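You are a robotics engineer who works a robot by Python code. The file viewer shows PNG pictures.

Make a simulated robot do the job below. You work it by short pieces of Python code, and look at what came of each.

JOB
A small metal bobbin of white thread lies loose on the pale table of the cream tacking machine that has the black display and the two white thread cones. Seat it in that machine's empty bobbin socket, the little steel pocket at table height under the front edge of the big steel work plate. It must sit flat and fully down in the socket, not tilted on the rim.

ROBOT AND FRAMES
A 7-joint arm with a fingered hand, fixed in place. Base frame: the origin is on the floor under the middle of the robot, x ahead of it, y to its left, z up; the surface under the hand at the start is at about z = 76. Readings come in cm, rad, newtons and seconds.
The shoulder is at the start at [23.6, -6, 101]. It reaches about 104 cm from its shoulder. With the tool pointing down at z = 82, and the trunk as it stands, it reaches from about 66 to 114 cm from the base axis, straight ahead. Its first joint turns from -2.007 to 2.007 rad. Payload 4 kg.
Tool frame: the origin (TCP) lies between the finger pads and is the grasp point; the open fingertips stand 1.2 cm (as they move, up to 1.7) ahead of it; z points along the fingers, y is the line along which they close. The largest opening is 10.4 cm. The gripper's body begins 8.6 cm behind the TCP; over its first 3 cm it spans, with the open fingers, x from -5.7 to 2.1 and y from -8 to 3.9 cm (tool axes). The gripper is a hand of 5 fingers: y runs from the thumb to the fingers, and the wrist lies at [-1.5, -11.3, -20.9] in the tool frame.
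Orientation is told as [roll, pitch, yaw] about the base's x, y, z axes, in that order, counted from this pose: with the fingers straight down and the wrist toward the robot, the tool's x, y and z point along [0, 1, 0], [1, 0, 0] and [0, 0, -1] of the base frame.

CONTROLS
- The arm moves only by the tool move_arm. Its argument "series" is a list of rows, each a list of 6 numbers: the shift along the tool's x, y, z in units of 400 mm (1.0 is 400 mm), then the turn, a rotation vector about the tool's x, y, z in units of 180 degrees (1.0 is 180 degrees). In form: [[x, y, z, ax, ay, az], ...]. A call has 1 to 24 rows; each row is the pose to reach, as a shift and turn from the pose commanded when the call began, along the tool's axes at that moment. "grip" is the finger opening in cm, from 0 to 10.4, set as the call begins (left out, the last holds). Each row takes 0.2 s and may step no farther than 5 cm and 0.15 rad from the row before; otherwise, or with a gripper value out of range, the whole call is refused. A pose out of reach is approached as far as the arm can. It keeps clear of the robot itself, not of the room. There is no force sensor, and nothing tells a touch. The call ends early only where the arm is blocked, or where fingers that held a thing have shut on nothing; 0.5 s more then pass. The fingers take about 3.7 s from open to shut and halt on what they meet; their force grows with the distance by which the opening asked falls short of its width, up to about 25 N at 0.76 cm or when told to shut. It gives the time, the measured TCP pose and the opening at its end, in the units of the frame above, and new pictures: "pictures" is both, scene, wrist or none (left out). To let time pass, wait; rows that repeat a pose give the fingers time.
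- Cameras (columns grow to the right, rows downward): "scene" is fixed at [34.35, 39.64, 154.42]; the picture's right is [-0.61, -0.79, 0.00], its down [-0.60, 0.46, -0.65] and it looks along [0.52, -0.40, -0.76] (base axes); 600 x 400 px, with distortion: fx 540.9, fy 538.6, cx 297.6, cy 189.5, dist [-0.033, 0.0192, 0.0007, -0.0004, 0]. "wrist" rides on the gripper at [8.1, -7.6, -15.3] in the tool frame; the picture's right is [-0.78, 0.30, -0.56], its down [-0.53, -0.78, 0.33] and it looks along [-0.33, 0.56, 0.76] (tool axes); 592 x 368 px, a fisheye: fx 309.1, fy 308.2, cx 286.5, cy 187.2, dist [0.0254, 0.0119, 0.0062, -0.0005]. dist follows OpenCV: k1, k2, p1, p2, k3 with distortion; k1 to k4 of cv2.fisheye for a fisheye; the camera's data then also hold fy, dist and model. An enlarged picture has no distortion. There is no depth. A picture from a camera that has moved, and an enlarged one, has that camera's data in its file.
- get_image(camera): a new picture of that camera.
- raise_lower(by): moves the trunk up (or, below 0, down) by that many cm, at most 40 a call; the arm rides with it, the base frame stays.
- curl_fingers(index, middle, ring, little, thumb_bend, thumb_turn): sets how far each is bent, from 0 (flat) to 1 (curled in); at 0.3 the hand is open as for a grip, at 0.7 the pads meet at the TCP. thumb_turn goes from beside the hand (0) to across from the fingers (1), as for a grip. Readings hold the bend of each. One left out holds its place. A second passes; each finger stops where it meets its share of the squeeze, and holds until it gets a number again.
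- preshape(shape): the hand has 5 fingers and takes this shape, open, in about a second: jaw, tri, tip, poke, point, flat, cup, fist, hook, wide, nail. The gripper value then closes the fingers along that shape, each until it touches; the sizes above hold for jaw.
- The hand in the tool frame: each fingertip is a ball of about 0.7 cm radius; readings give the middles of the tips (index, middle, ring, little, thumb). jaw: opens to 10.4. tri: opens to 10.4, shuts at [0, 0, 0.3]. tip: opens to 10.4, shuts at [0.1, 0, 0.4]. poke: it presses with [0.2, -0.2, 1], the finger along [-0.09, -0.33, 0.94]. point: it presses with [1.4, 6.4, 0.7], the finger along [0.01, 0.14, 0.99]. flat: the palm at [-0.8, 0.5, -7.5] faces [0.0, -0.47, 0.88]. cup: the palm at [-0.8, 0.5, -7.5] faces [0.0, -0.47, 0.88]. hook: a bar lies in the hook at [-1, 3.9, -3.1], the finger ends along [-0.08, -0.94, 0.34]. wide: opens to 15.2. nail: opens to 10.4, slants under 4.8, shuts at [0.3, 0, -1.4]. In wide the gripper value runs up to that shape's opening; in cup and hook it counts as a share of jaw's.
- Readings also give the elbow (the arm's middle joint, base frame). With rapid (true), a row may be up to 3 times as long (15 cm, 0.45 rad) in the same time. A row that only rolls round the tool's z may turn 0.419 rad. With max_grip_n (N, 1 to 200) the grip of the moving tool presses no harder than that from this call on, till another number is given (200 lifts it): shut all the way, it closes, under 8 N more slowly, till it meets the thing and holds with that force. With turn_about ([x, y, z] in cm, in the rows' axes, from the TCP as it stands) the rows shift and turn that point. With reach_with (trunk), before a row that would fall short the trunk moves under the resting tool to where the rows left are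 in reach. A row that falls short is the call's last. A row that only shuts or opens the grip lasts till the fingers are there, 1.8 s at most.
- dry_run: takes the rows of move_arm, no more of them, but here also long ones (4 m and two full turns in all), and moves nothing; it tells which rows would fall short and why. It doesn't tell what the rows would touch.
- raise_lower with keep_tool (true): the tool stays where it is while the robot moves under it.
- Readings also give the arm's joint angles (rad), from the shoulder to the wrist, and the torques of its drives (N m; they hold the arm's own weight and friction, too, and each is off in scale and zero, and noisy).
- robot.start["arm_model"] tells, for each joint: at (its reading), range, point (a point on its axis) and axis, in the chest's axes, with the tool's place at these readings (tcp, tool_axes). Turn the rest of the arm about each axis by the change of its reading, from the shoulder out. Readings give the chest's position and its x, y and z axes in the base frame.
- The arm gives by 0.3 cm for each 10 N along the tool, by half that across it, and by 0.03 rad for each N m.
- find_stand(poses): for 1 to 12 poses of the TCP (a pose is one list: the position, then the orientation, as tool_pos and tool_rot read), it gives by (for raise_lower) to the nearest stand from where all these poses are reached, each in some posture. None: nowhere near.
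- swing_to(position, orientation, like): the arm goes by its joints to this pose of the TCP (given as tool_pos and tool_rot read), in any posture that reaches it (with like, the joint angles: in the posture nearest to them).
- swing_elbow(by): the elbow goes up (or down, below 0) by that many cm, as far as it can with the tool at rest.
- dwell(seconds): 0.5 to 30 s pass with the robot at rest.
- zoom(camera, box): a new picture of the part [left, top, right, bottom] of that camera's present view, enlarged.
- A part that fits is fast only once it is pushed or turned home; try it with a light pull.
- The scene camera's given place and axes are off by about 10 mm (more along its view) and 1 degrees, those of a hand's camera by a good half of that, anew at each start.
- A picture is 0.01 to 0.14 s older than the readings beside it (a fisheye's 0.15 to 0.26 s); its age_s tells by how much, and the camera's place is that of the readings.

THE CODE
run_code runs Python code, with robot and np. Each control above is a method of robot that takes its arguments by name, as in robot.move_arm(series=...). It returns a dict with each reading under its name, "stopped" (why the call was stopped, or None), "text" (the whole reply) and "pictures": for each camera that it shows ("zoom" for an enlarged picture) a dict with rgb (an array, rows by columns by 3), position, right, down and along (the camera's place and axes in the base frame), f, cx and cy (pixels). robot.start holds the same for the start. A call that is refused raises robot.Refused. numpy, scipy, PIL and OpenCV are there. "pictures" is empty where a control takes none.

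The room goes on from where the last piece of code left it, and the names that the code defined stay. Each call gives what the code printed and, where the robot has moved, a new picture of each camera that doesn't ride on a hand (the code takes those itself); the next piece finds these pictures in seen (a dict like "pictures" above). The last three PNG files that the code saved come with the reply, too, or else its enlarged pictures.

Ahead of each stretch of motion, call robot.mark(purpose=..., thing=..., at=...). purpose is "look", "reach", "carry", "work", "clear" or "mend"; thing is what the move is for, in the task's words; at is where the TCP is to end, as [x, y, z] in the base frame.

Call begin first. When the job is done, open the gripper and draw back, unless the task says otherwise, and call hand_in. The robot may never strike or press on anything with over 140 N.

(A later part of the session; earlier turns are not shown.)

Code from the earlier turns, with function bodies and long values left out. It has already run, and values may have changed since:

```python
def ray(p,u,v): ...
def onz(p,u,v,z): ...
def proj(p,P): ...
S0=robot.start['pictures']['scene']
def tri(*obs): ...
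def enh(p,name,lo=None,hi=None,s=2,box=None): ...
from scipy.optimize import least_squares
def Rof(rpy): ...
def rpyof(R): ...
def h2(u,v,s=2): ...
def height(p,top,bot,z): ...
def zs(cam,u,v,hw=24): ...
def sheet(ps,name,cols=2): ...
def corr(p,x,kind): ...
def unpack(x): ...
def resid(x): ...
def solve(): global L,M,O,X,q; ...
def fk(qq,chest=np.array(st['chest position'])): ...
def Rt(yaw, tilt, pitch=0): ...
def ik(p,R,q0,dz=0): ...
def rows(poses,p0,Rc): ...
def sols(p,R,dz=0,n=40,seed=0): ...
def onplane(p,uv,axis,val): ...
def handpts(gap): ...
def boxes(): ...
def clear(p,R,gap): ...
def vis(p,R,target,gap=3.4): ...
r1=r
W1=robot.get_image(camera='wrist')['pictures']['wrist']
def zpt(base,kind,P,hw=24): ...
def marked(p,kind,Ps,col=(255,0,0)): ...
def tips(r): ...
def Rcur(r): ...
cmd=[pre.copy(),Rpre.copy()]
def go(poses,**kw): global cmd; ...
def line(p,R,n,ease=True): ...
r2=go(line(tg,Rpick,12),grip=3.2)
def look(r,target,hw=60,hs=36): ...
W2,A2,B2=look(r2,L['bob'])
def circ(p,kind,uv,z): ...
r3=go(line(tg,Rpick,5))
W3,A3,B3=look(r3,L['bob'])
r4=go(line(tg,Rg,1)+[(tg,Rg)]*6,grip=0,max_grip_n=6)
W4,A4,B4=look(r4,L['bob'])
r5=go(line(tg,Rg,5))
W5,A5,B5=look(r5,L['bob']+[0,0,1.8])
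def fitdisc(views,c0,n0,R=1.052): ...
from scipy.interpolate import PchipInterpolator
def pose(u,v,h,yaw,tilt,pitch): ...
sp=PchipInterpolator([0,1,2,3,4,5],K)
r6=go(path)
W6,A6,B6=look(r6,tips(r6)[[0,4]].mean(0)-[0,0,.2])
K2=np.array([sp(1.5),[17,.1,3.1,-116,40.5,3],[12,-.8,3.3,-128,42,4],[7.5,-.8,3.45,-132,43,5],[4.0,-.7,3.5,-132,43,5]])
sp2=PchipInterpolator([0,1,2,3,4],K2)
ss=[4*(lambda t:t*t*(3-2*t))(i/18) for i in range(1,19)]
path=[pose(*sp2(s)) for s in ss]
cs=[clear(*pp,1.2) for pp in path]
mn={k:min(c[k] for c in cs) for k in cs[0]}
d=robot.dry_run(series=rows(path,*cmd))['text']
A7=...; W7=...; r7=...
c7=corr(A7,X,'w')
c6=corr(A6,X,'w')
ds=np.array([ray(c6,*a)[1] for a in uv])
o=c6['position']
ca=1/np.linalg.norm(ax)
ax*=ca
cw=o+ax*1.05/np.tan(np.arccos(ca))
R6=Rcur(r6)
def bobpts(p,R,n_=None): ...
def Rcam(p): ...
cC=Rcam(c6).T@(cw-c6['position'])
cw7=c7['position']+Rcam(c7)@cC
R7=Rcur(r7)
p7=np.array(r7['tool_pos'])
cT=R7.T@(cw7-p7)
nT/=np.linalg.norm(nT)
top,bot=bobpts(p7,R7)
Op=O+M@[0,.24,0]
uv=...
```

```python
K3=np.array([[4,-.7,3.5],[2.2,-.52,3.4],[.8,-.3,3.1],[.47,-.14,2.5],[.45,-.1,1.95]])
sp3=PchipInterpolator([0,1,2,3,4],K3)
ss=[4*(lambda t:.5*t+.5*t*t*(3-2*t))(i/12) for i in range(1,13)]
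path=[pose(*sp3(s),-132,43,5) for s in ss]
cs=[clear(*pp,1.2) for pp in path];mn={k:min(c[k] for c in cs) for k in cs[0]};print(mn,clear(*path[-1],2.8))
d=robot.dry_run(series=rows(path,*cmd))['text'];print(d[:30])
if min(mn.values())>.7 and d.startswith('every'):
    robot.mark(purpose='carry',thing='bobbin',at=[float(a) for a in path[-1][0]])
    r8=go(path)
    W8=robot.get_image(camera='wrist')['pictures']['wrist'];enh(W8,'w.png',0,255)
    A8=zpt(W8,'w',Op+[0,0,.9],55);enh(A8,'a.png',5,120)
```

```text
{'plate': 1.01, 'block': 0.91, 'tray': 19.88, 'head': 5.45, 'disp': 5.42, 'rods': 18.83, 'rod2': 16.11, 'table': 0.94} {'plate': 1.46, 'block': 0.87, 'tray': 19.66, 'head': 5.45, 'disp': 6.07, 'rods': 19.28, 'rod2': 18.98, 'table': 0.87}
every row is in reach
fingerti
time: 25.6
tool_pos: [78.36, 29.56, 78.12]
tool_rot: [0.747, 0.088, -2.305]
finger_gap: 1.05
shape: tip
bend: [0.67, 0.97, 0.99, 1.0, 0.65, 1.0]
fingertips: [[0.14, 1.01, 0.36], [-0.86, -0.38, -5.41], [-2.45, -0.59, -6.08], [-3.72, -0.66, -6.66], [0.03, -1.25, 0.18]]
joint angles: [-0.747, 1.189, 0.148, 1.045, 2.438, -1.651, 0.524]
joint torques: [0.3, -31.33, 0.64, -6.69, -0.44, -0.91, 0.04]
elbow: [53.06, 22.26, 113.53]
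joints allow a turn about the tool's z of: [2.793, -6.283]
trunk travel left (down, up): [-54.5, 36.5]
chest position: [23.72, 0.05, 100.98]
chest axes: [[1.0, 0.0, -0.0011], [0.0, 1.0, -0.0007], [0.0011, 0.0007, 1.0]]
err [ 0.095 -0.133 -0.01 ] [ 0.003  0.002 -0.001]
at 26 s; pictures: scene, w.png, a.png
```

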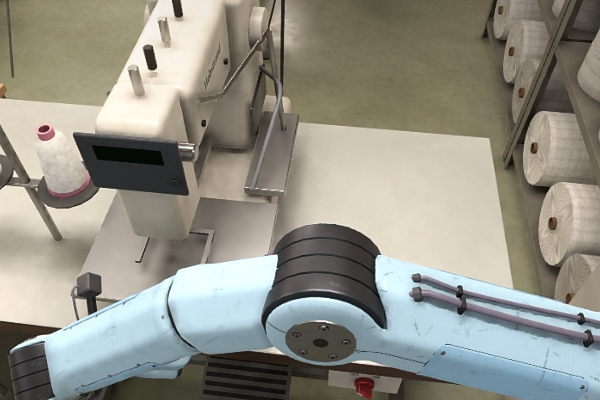

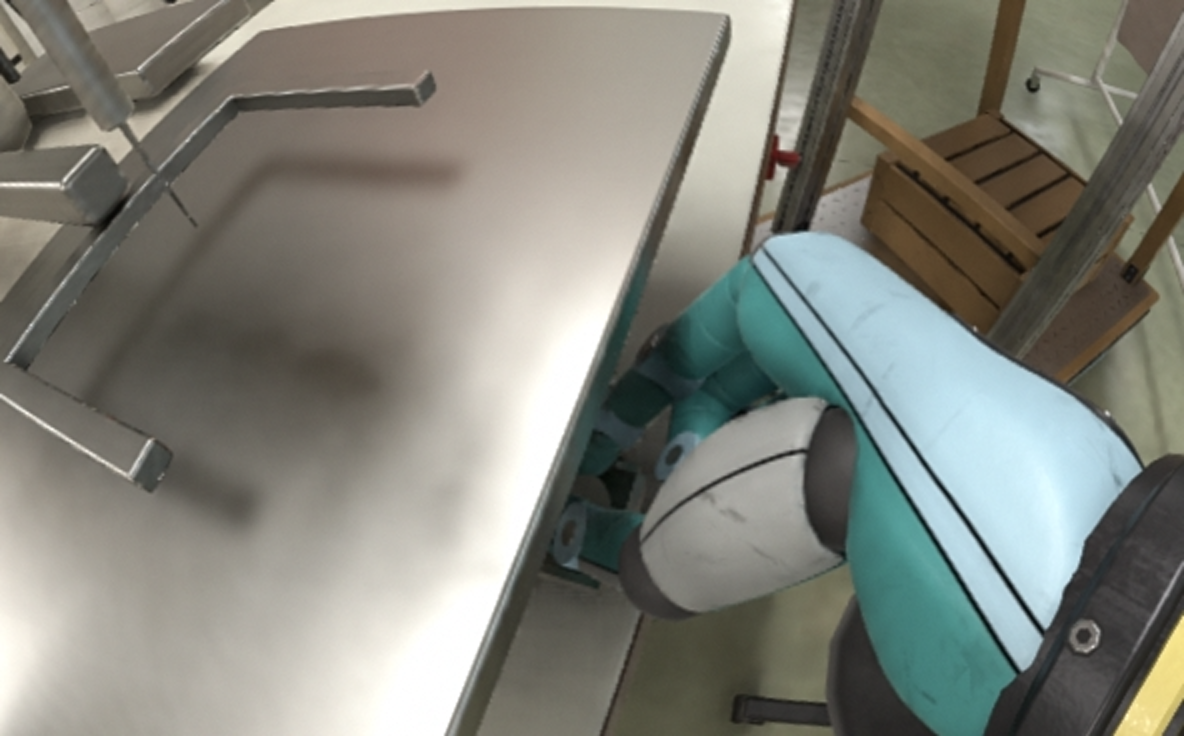

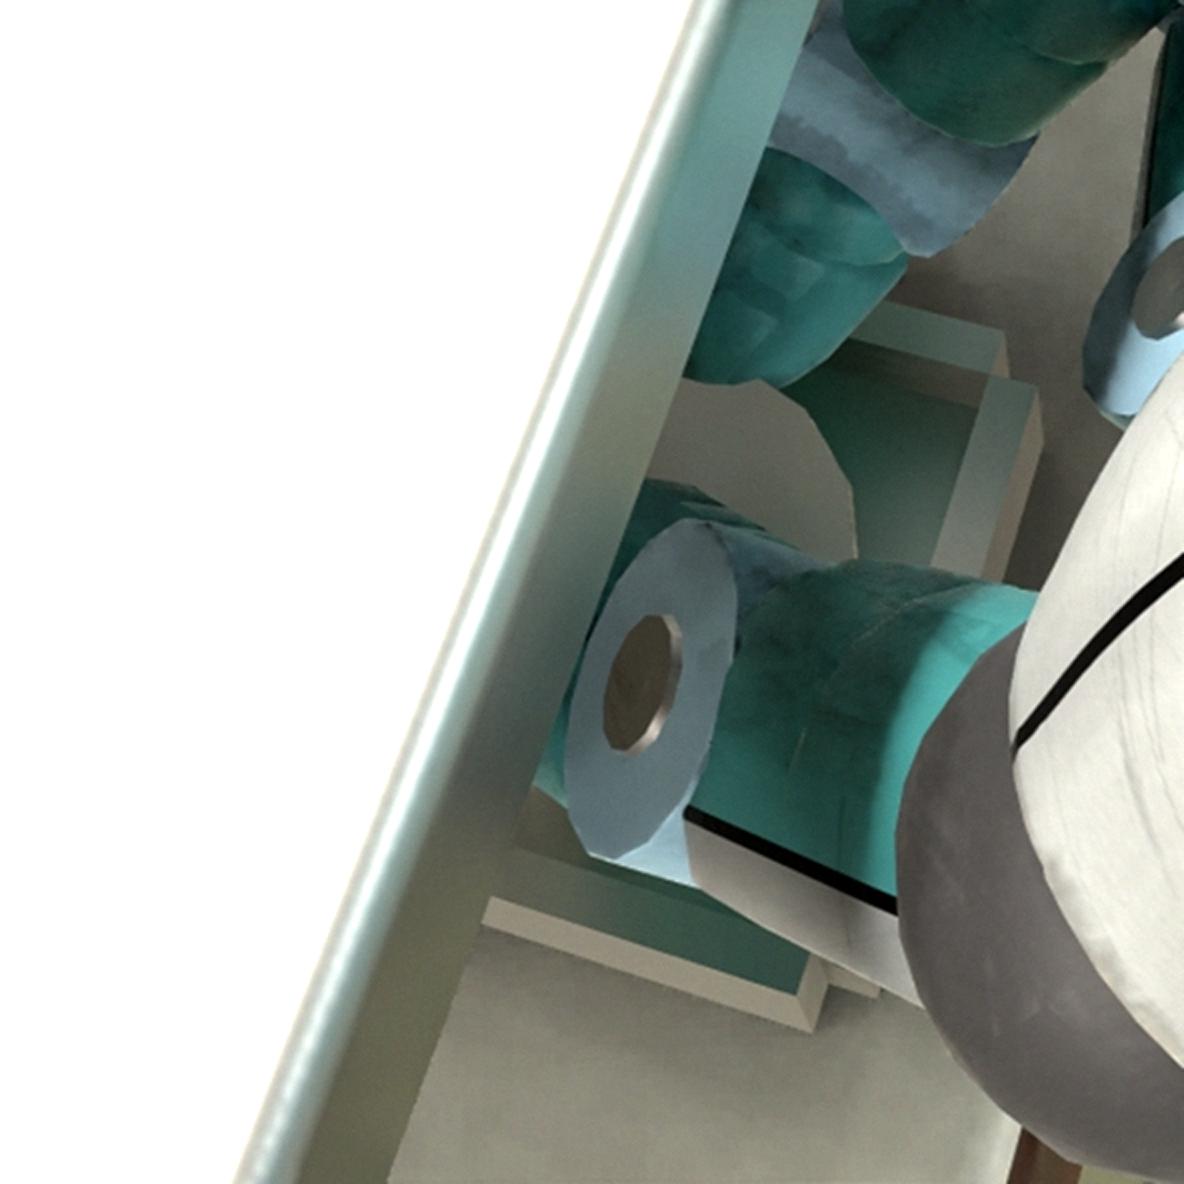

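```python
c8=corr(A8,X,'w')
ob=dict(RIF=(990,374),ROF=(1001,331),FRt=(1036,386),LOF=(797,995),FRb=(1043,441))
def pocket_off(c,ob):
    f=lambda d:np.concatenate([proj(c,L[k]+d)[0]-np.array(h2(*uv)) for k,uv in ob.items()])
    s=least_squares(f,np.zeros(3));print('res',s.fun.round(1));return O+s.x
O8=pocket_off(c8,ob);print(M.T@(O8-O))
cw8=c8['position']+Rcam(c8)@cC
top,bot=bobpts(cw8-Rcur(r8)@cT,Rcur(r8))
for a in (top,bot): a=(a-O8)@M;print(a.mean(0),a.min(0),a.max(0))
print((tips(r8)-O8)@M)
```

```text
res [-0.3 -0.2  0.9 -0.2  0.2 -0.1 -0.5 -0.2 -0.3  0.8]
[ 0.09   0.074 -0.062]
[ 0.086 -0.337  1.62 ] [-0.916 -1.354  1.217] [1.088 0.681 2.024]
[ 0.355 -0.119  0.789] [-0.647 -1.137  0.386] [1.357 0.898 1.193]
[[ 1.528 -0.161  1.939]
 [ 0.686 -4.862  5.601]
 [ 0.505 -6.494  5.033]
 [ 0.462 -7.824  4.604]
 [-0.705 -0.474  2.194]]
at 26 s; pictures: none, as the robot has not moved
```

```python
pp=pose(.33,.02,1.72,-132,43,5)
robot.mark(purpose='carry',thing='bobbin',at=[float(a) for a in pp[0]])
r9=go(line(*pp,2))
A9=zpt(W8,'w',Op+[0,0,.9],55);enh(A9,'a.png',5,120,s=1.5)
robot.mark(purpose='clear',thing='bobbin',at=[float(a) for a in pp[0]])
r10=go([pp],grip=3.0)
W10=robot.get_image(camera='wrist')['pictures']['wrist']
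A10=zpt(W8,'w',Op+[0,0,.9],55);enh(A10,'b.png',5,120)
```

```text
time: 26.4
tool_pos: [78.54, 29.6, 78.05]
tool_rot: [0.747, 0.088, -2.305]
finger_gap: 1.05
shape: tip
bend: [0.67, 0.97, 0.99, 1.0, 0.65, 1.0]
fingertips: [[0.14, 1.01, 0.36], [-0.86, -0.38, -5.41], [-2.45, -0.59, -6.08], [-3.72, -0.66, -6.66], [0.12, -1.31, 0.26]]
joint angles: [-0.745, 1.196, 0.147, 1.03, 2.438, -1.655, 0.518]
joint torques: [-0.37, -30.34, 0.62, -7.01, -0.37, -0.92, -0.05]
elbow: [53.52, 22.11, 112.91]
joints allow a turn about the tool's z of: [2.793, -6.283]
trunk travel left (down, up): [-54.5, 36.5]
chest position: [23.72, 0.05, 100.98]
chest axes: [[1.0, 0.0, -0.0011], [0.0, 1.0, -0.0007], [0.0011, 0.0007, 1.0]]
err [ 0.06  -0.153  0.15 ] [ 0.003  0.002 -0.001]
time: 28.2
tool_pos: [78.55, 29.62, 78.02]
tool_rot: [0.747, 0.088, -2.305]
finger_gap: 3.0
shape: tip
bend: [0.58, 0.93, 0.95, 0.96, 0.59, 1.0]
fingertips: [[0.01, 2.23, 0.42], [-0.78, -0.39, -4.76], [-2.49, -0.61, -5.53], [-3.67, -0.8, -6.23], [-0.01, -2.2, 0.33]]
joint angles: [-0.745, 1.197, 0.147, 1.03, 2.438, -1.655, 0.518]
joint torques: [0.0, -31.31, 0.45, -6.98, -0.4, -1.0, 0.01]
elbow: [53.32, 22.23, 112.77]
joints allow a turn about the tool's z of: [2.793, -6.283]
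trunk travel left (down, up): [-54.5, 36.5]
chest position: [23.72, 0.05, 100.98]
chest axes: [[1.0, 0.0, -0.0011], [0.0, 1.0, -0.0007], [0.0011, 0.0007, 1.0]]
err [ 0.039 -0.16   0.12 ] [ 0.003  0.002 -0.001]
at 28 s; pictures: scene, a.png, b.png
```

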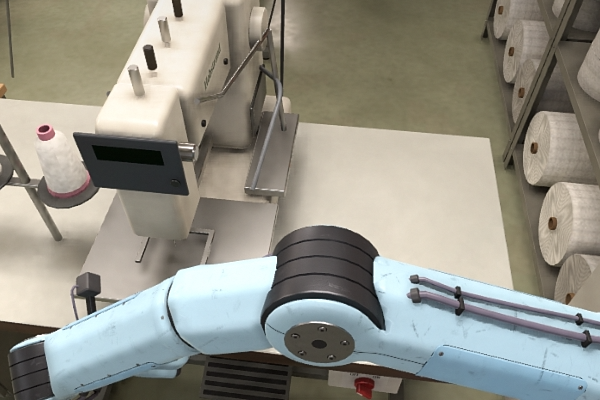

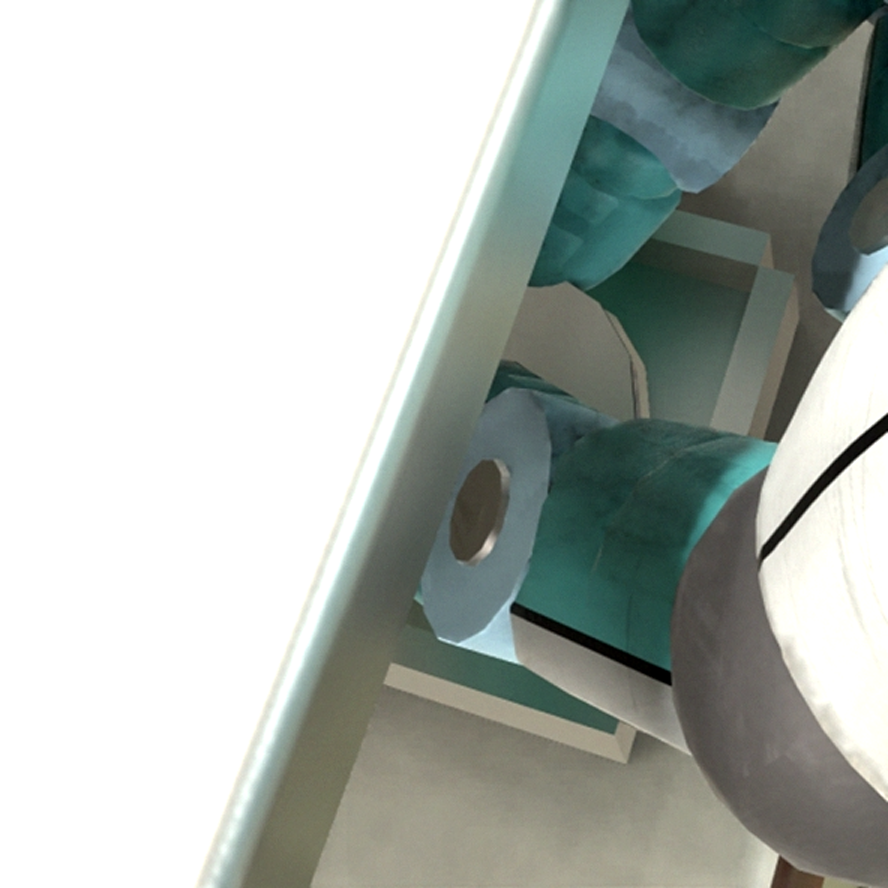

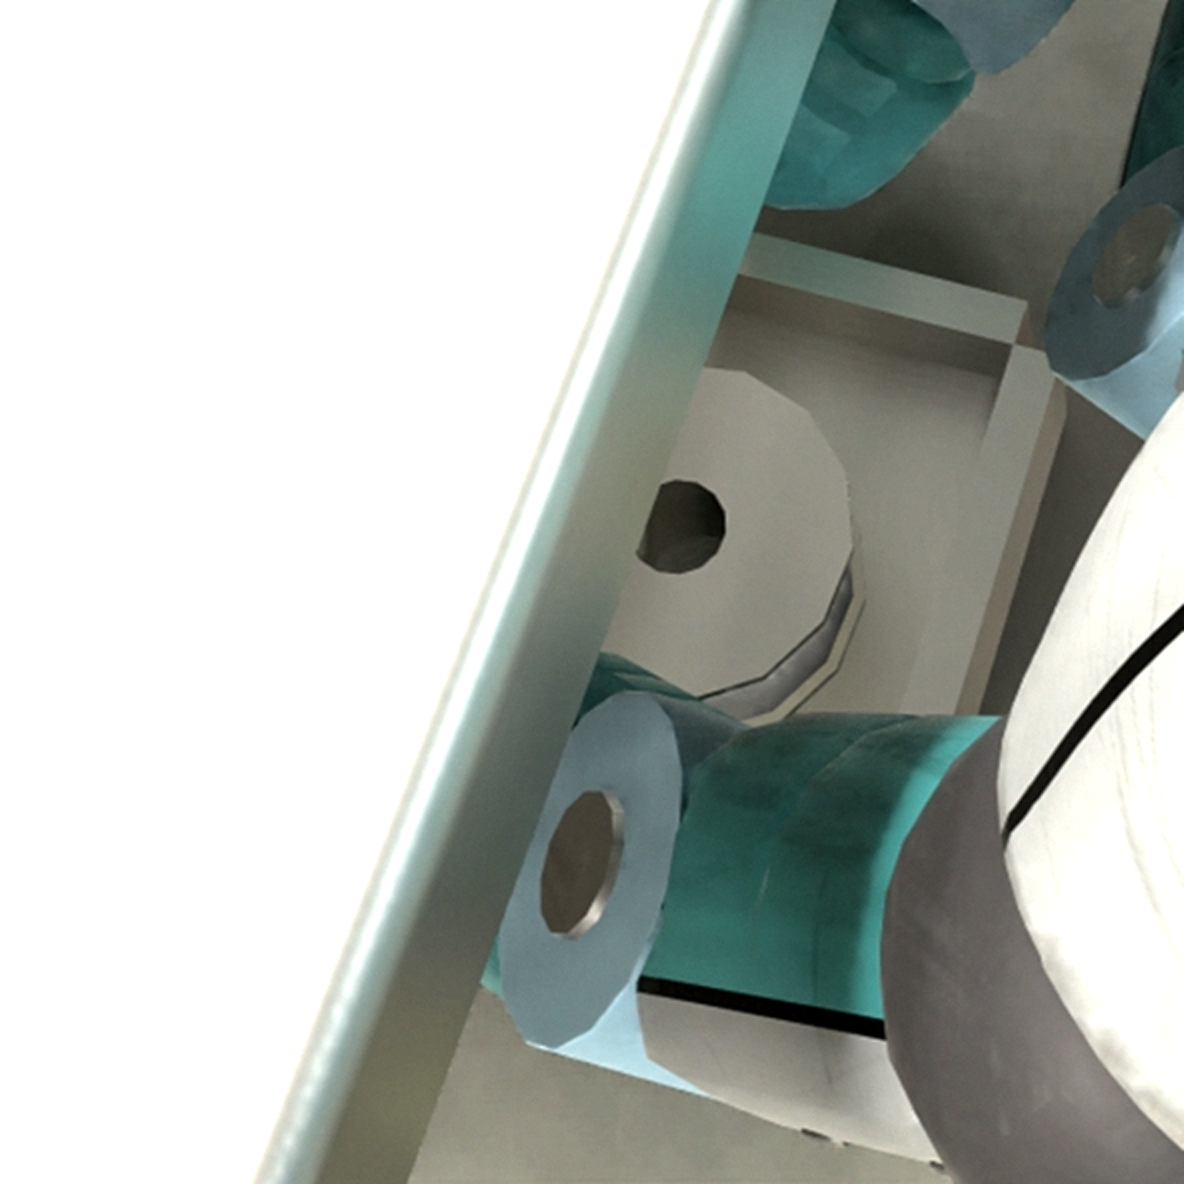

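```python
a=robot.zoom(camera='wrist',box=[280,200,592,368])['pictures']['zoom'];enh(a,'a.png',0,220,s=1.5)
b=robot.zoom(camera='wrist',box=[0,0,592,368])['pictures']['zoom'];enh(b,'b.png',0,220,s=1.5)
cw_=corr(W10,X,'w')
for uv in ((410,345),(428,300),(370,355)): print([ (M.T@(onz(cw_,*uv,z)-O)).round(0) for z in (5,48)])
print(M.T@(onz(corr(A10,X,'w'),*h2(680,527),O8[2]+1.2)-O8))
```

```text
[array([  5., -23., -71.]), array([ -0., -14., -28.])]
[array([ 19., -26., -71.]), array([  7., -16., -28.])]
[array([ -0., -13., -71.]), array([ -3.,  -9., -28.])]
[-0.265 -0.001  1.2  ]
at 28 s; pictures: a.png, b.png
```

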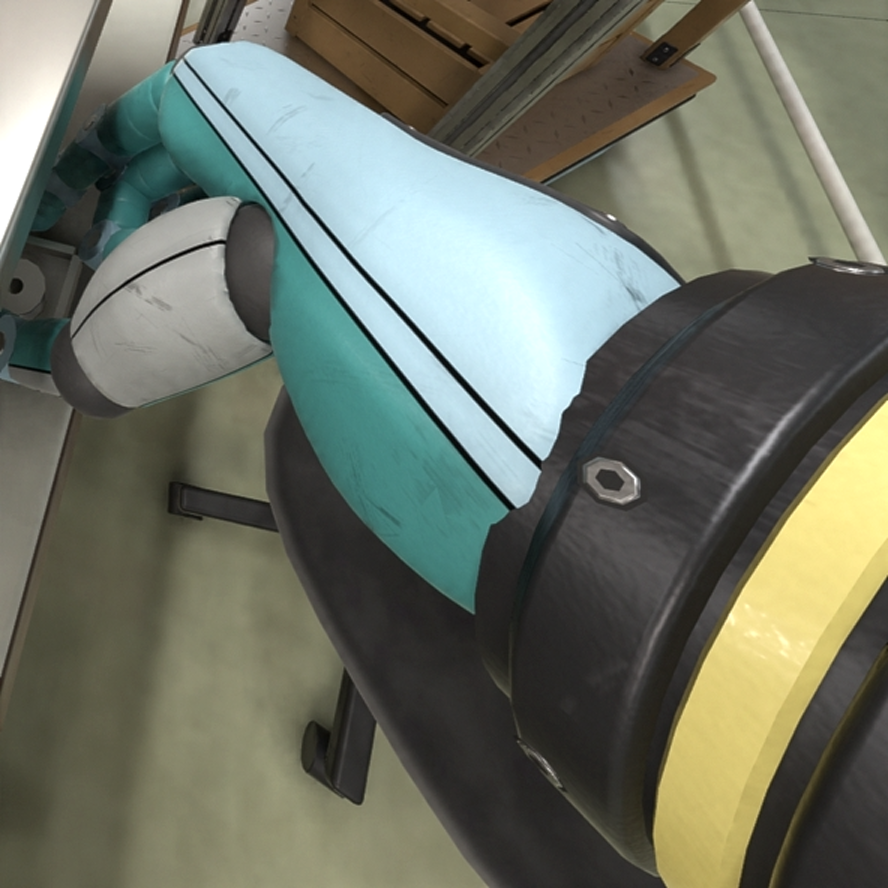

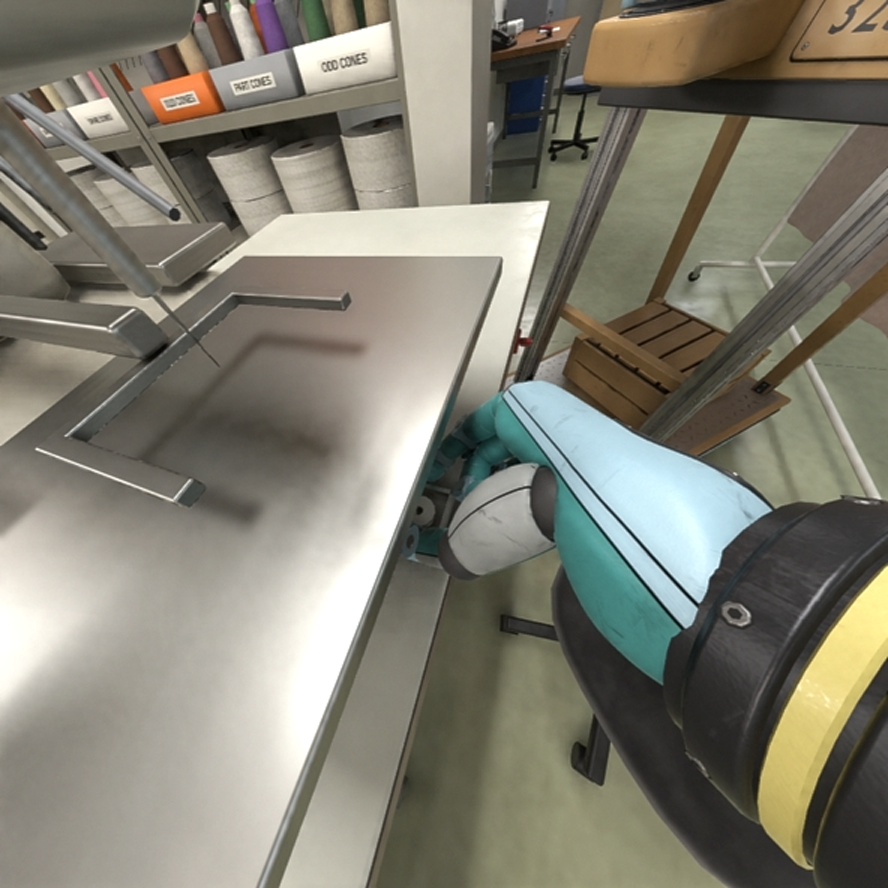

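```python
K4=np.array([[.33,.02,1.72],[.4,-1.1,2.9],[1,-4.2,5.4],[4,-11,13]])
sp4=PchipInterpolator([0,1.6,5.6,16],K4)
ss=[16*(lambda t:t*t*(3-2*t))(i/12) for i in range(1,13)]
path=[pose(*sp4(s),-132,43,5) for s in ss]
cs=[clear(*pp,min(8,3+.6*(i+2))) for i,pp in enumerate(path)];mn={k:min(c[k] for c in cs) for k in cs[0]};print(mn)
d=robot.dry_run(series=rows(path,*cmd))['text'];print(d[:30])
if min(mn.values())>.7 and d.startswith('every'):
    robot.mark(purpose='clear',thing='bobbin',at=[float(a) for a in path[-1][0]])
    r11=go(path,grip=8)
    W11=robot.get_image(camera='wrist')['pictures']['wrist'];enh(W11,'w.png',0,255)
    A11=zpt(W11,'w',Op+[0,0,.9],36);enh(A11,'a.png')
    B11=zpt(S0,'s',Op+[0,0,.9],30);enh(B11,'b.png')
```

```text
{'plate': 1.53, 'block': 0.95, 'tray': 19.6, 'head': 5.55, 'disp': 6.14, 'rods': 19.31, 'rod2': 17.28, 'table': 0.82}
every row is in reach
fingerti
time: 31.1
tool_pos: [68.32, 34.64, 89.25]
tool_rot: [0.747, 0.088, -2.305]
finger_gap: 8.25
shape: tip
bend: [0.39, 0.93, 0.95, 0.96, 0.38, 0.99]
fingertips: [[-0.07, 4.71, 0.42], [-0.78, -0.39, -4.76], [-2.55, -0.72, -5.65], [-3.67, -0.8, -6.23], [-0.05, -4.7, 0.26]]
joint angles: [-0.869, 0.969, 0.192, 1.192, 2.538, -1.785, 0.618]
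joint torques: [0.02, -29.05, 1.12, -7.34, -0.24, -1.14, -0.04]
elbow: [47.01, 23.05, 121.62]
joints allow a turn about the tool's z of: [2.618, -3.665]
trunk travel left (down, up): [-54.5, 36.5]
chest position: [23.79, 0.08, 100.8]
chest axes: [[1.0, 0.0, -0.001], [0.0, 1.0, -0.0008], [0.001, 0.0008, 1.0]]
err [0.03  0.069 0.07 ] [ 0.003  0.002 -0.001]
at 31 s; pictures: scene, w.png, a.png, b.png
```

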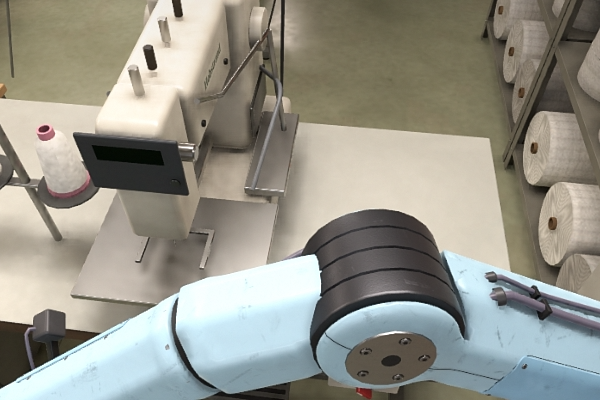

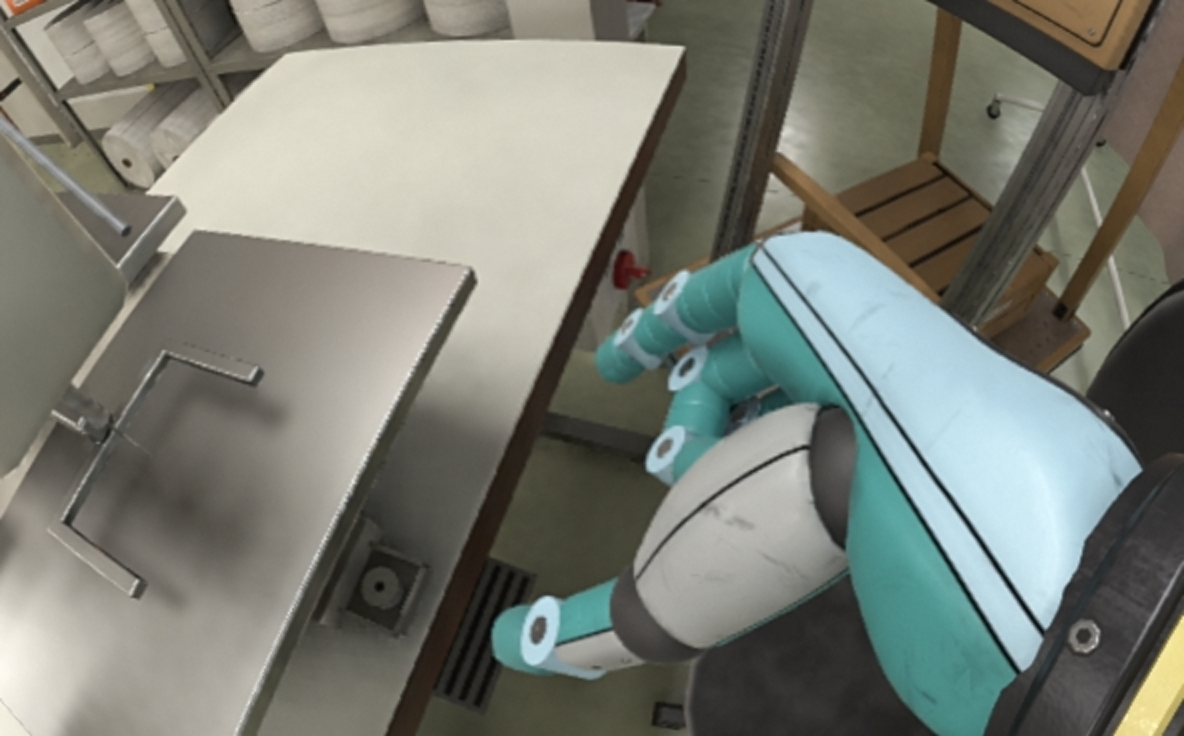

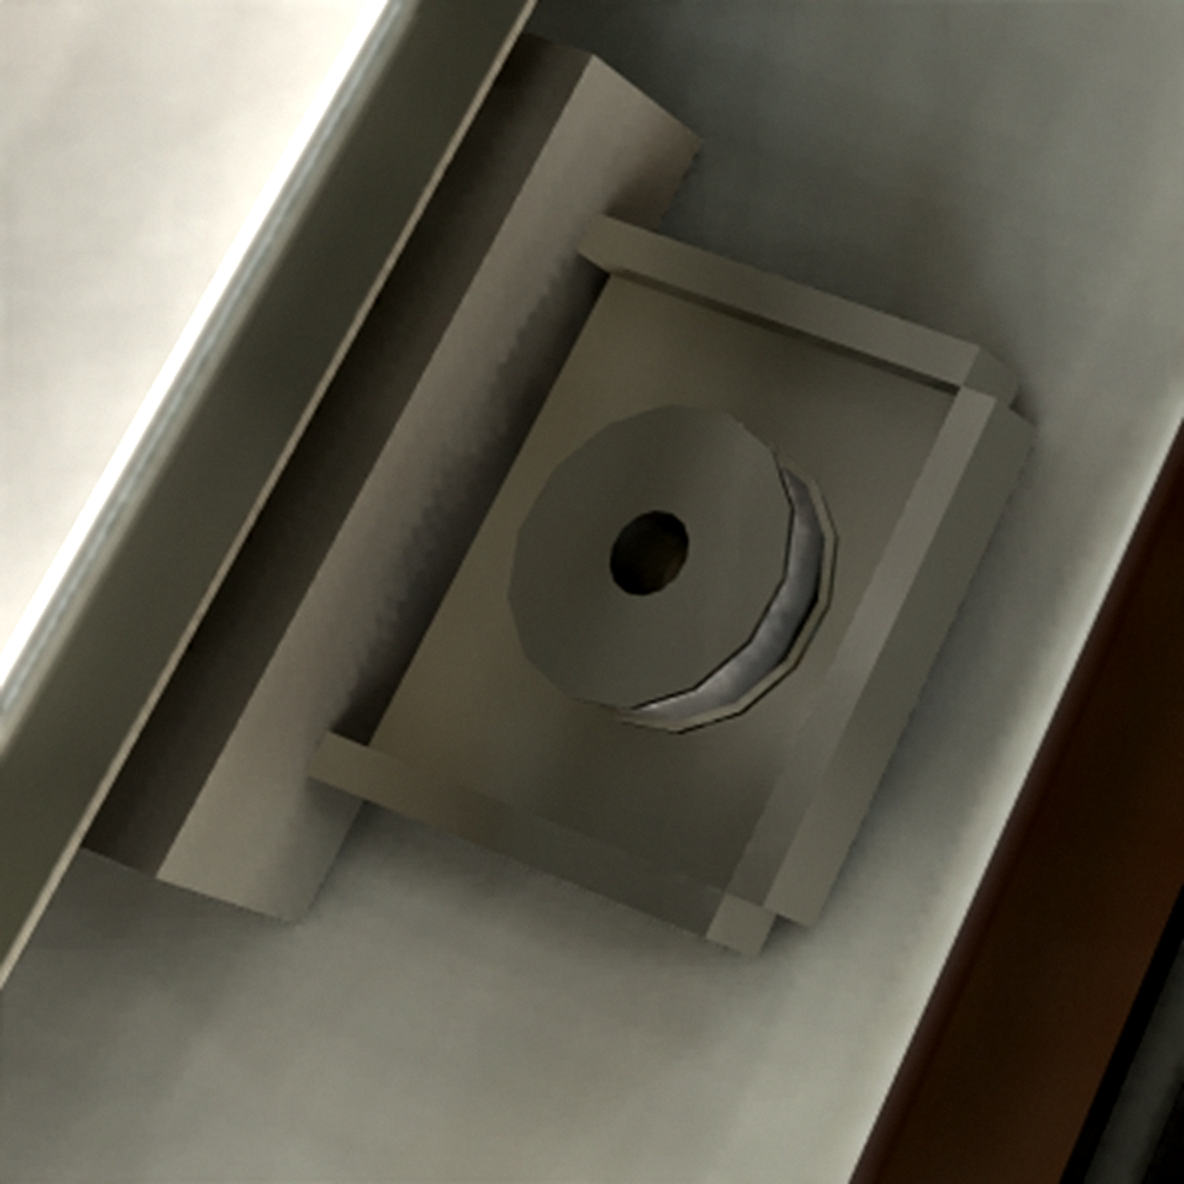

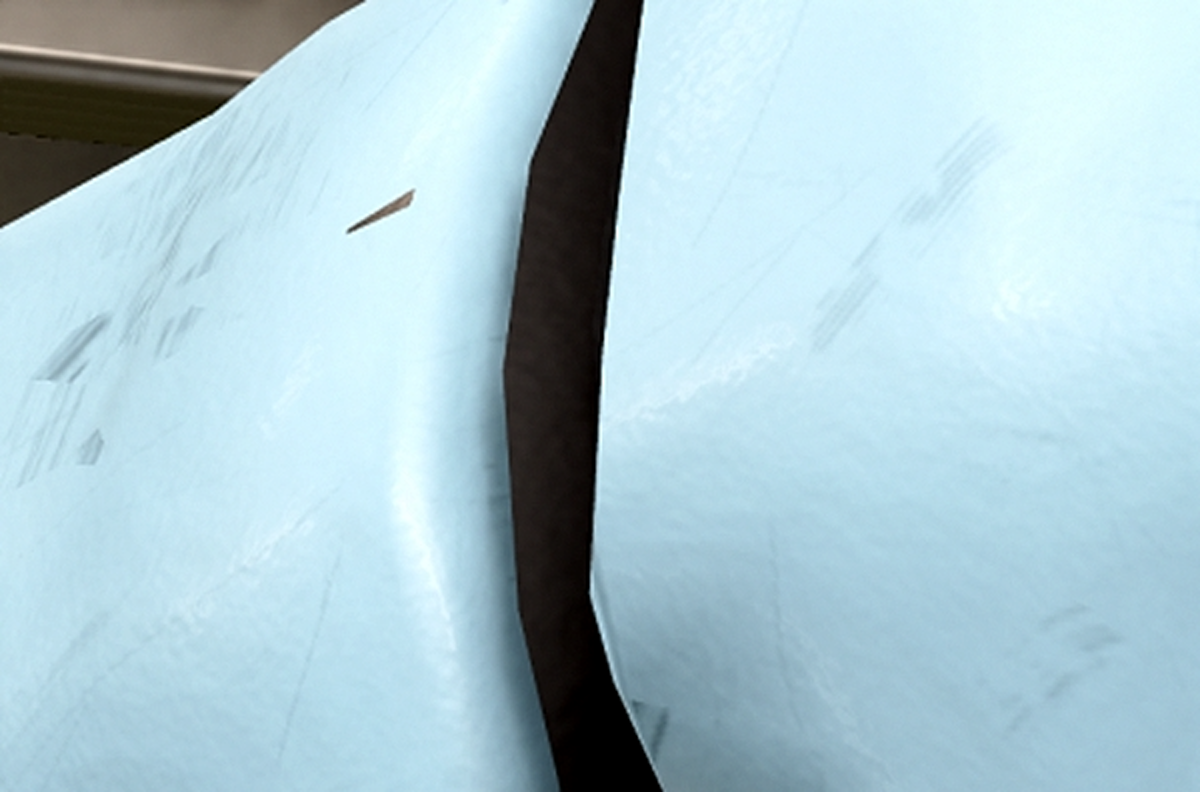

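```python
c11=corr(A11,X,'w');c10=corr(A10,X,'w')
O11=pocket_off(c11,dict(RIF=(960,385),ROF=(979,345),FRt=(996,398),LOF=(705,936),LIF=(726,891),LOB=(308,775),LIB=(331,732),FRb=(1035,426)))
O10=pocket_off(c10,dict(RIF=(1015,345),ROF=(1027,301),FRb=(1067,413)))
a=dict(c11);a['position']=c11['position']-O11
top=onz(a,*h2(650,552),1.2);print('top centre if seated',M.T@top)
for t,b in (((786,582),(831,610)),((693,688),(742,712))):
    print('flange corners, top and bottom',M.T@onz(a,*h2(*t),1.2),M.T@onz(a,*h2(*b),.3))
```

```text
res [ 0.4  0.5  0.   0.8 -0.1  0.2  0.4 -0.6  0.4 -0.6 -1.  -1.2 -1.4 -1.
  1.3  2.1]
res [-0.2 -0.5  0.4  0.2 -0.3  0.3]
top centre if seated [ 0.009 -0.163  1.2  ]
flange corners, top and bottom [ 0.136 -1.25   1.2  ] [ 0.131 -1.224  0.3  ]
flange corners, top and bottom [-0.711 -0.947  1.2  ] [-0.704 -0.924  0.3  ]
at 31 s; pictures: none, as the robot has not moved
```

Request:
hand_in()

```text
Handed in.
```

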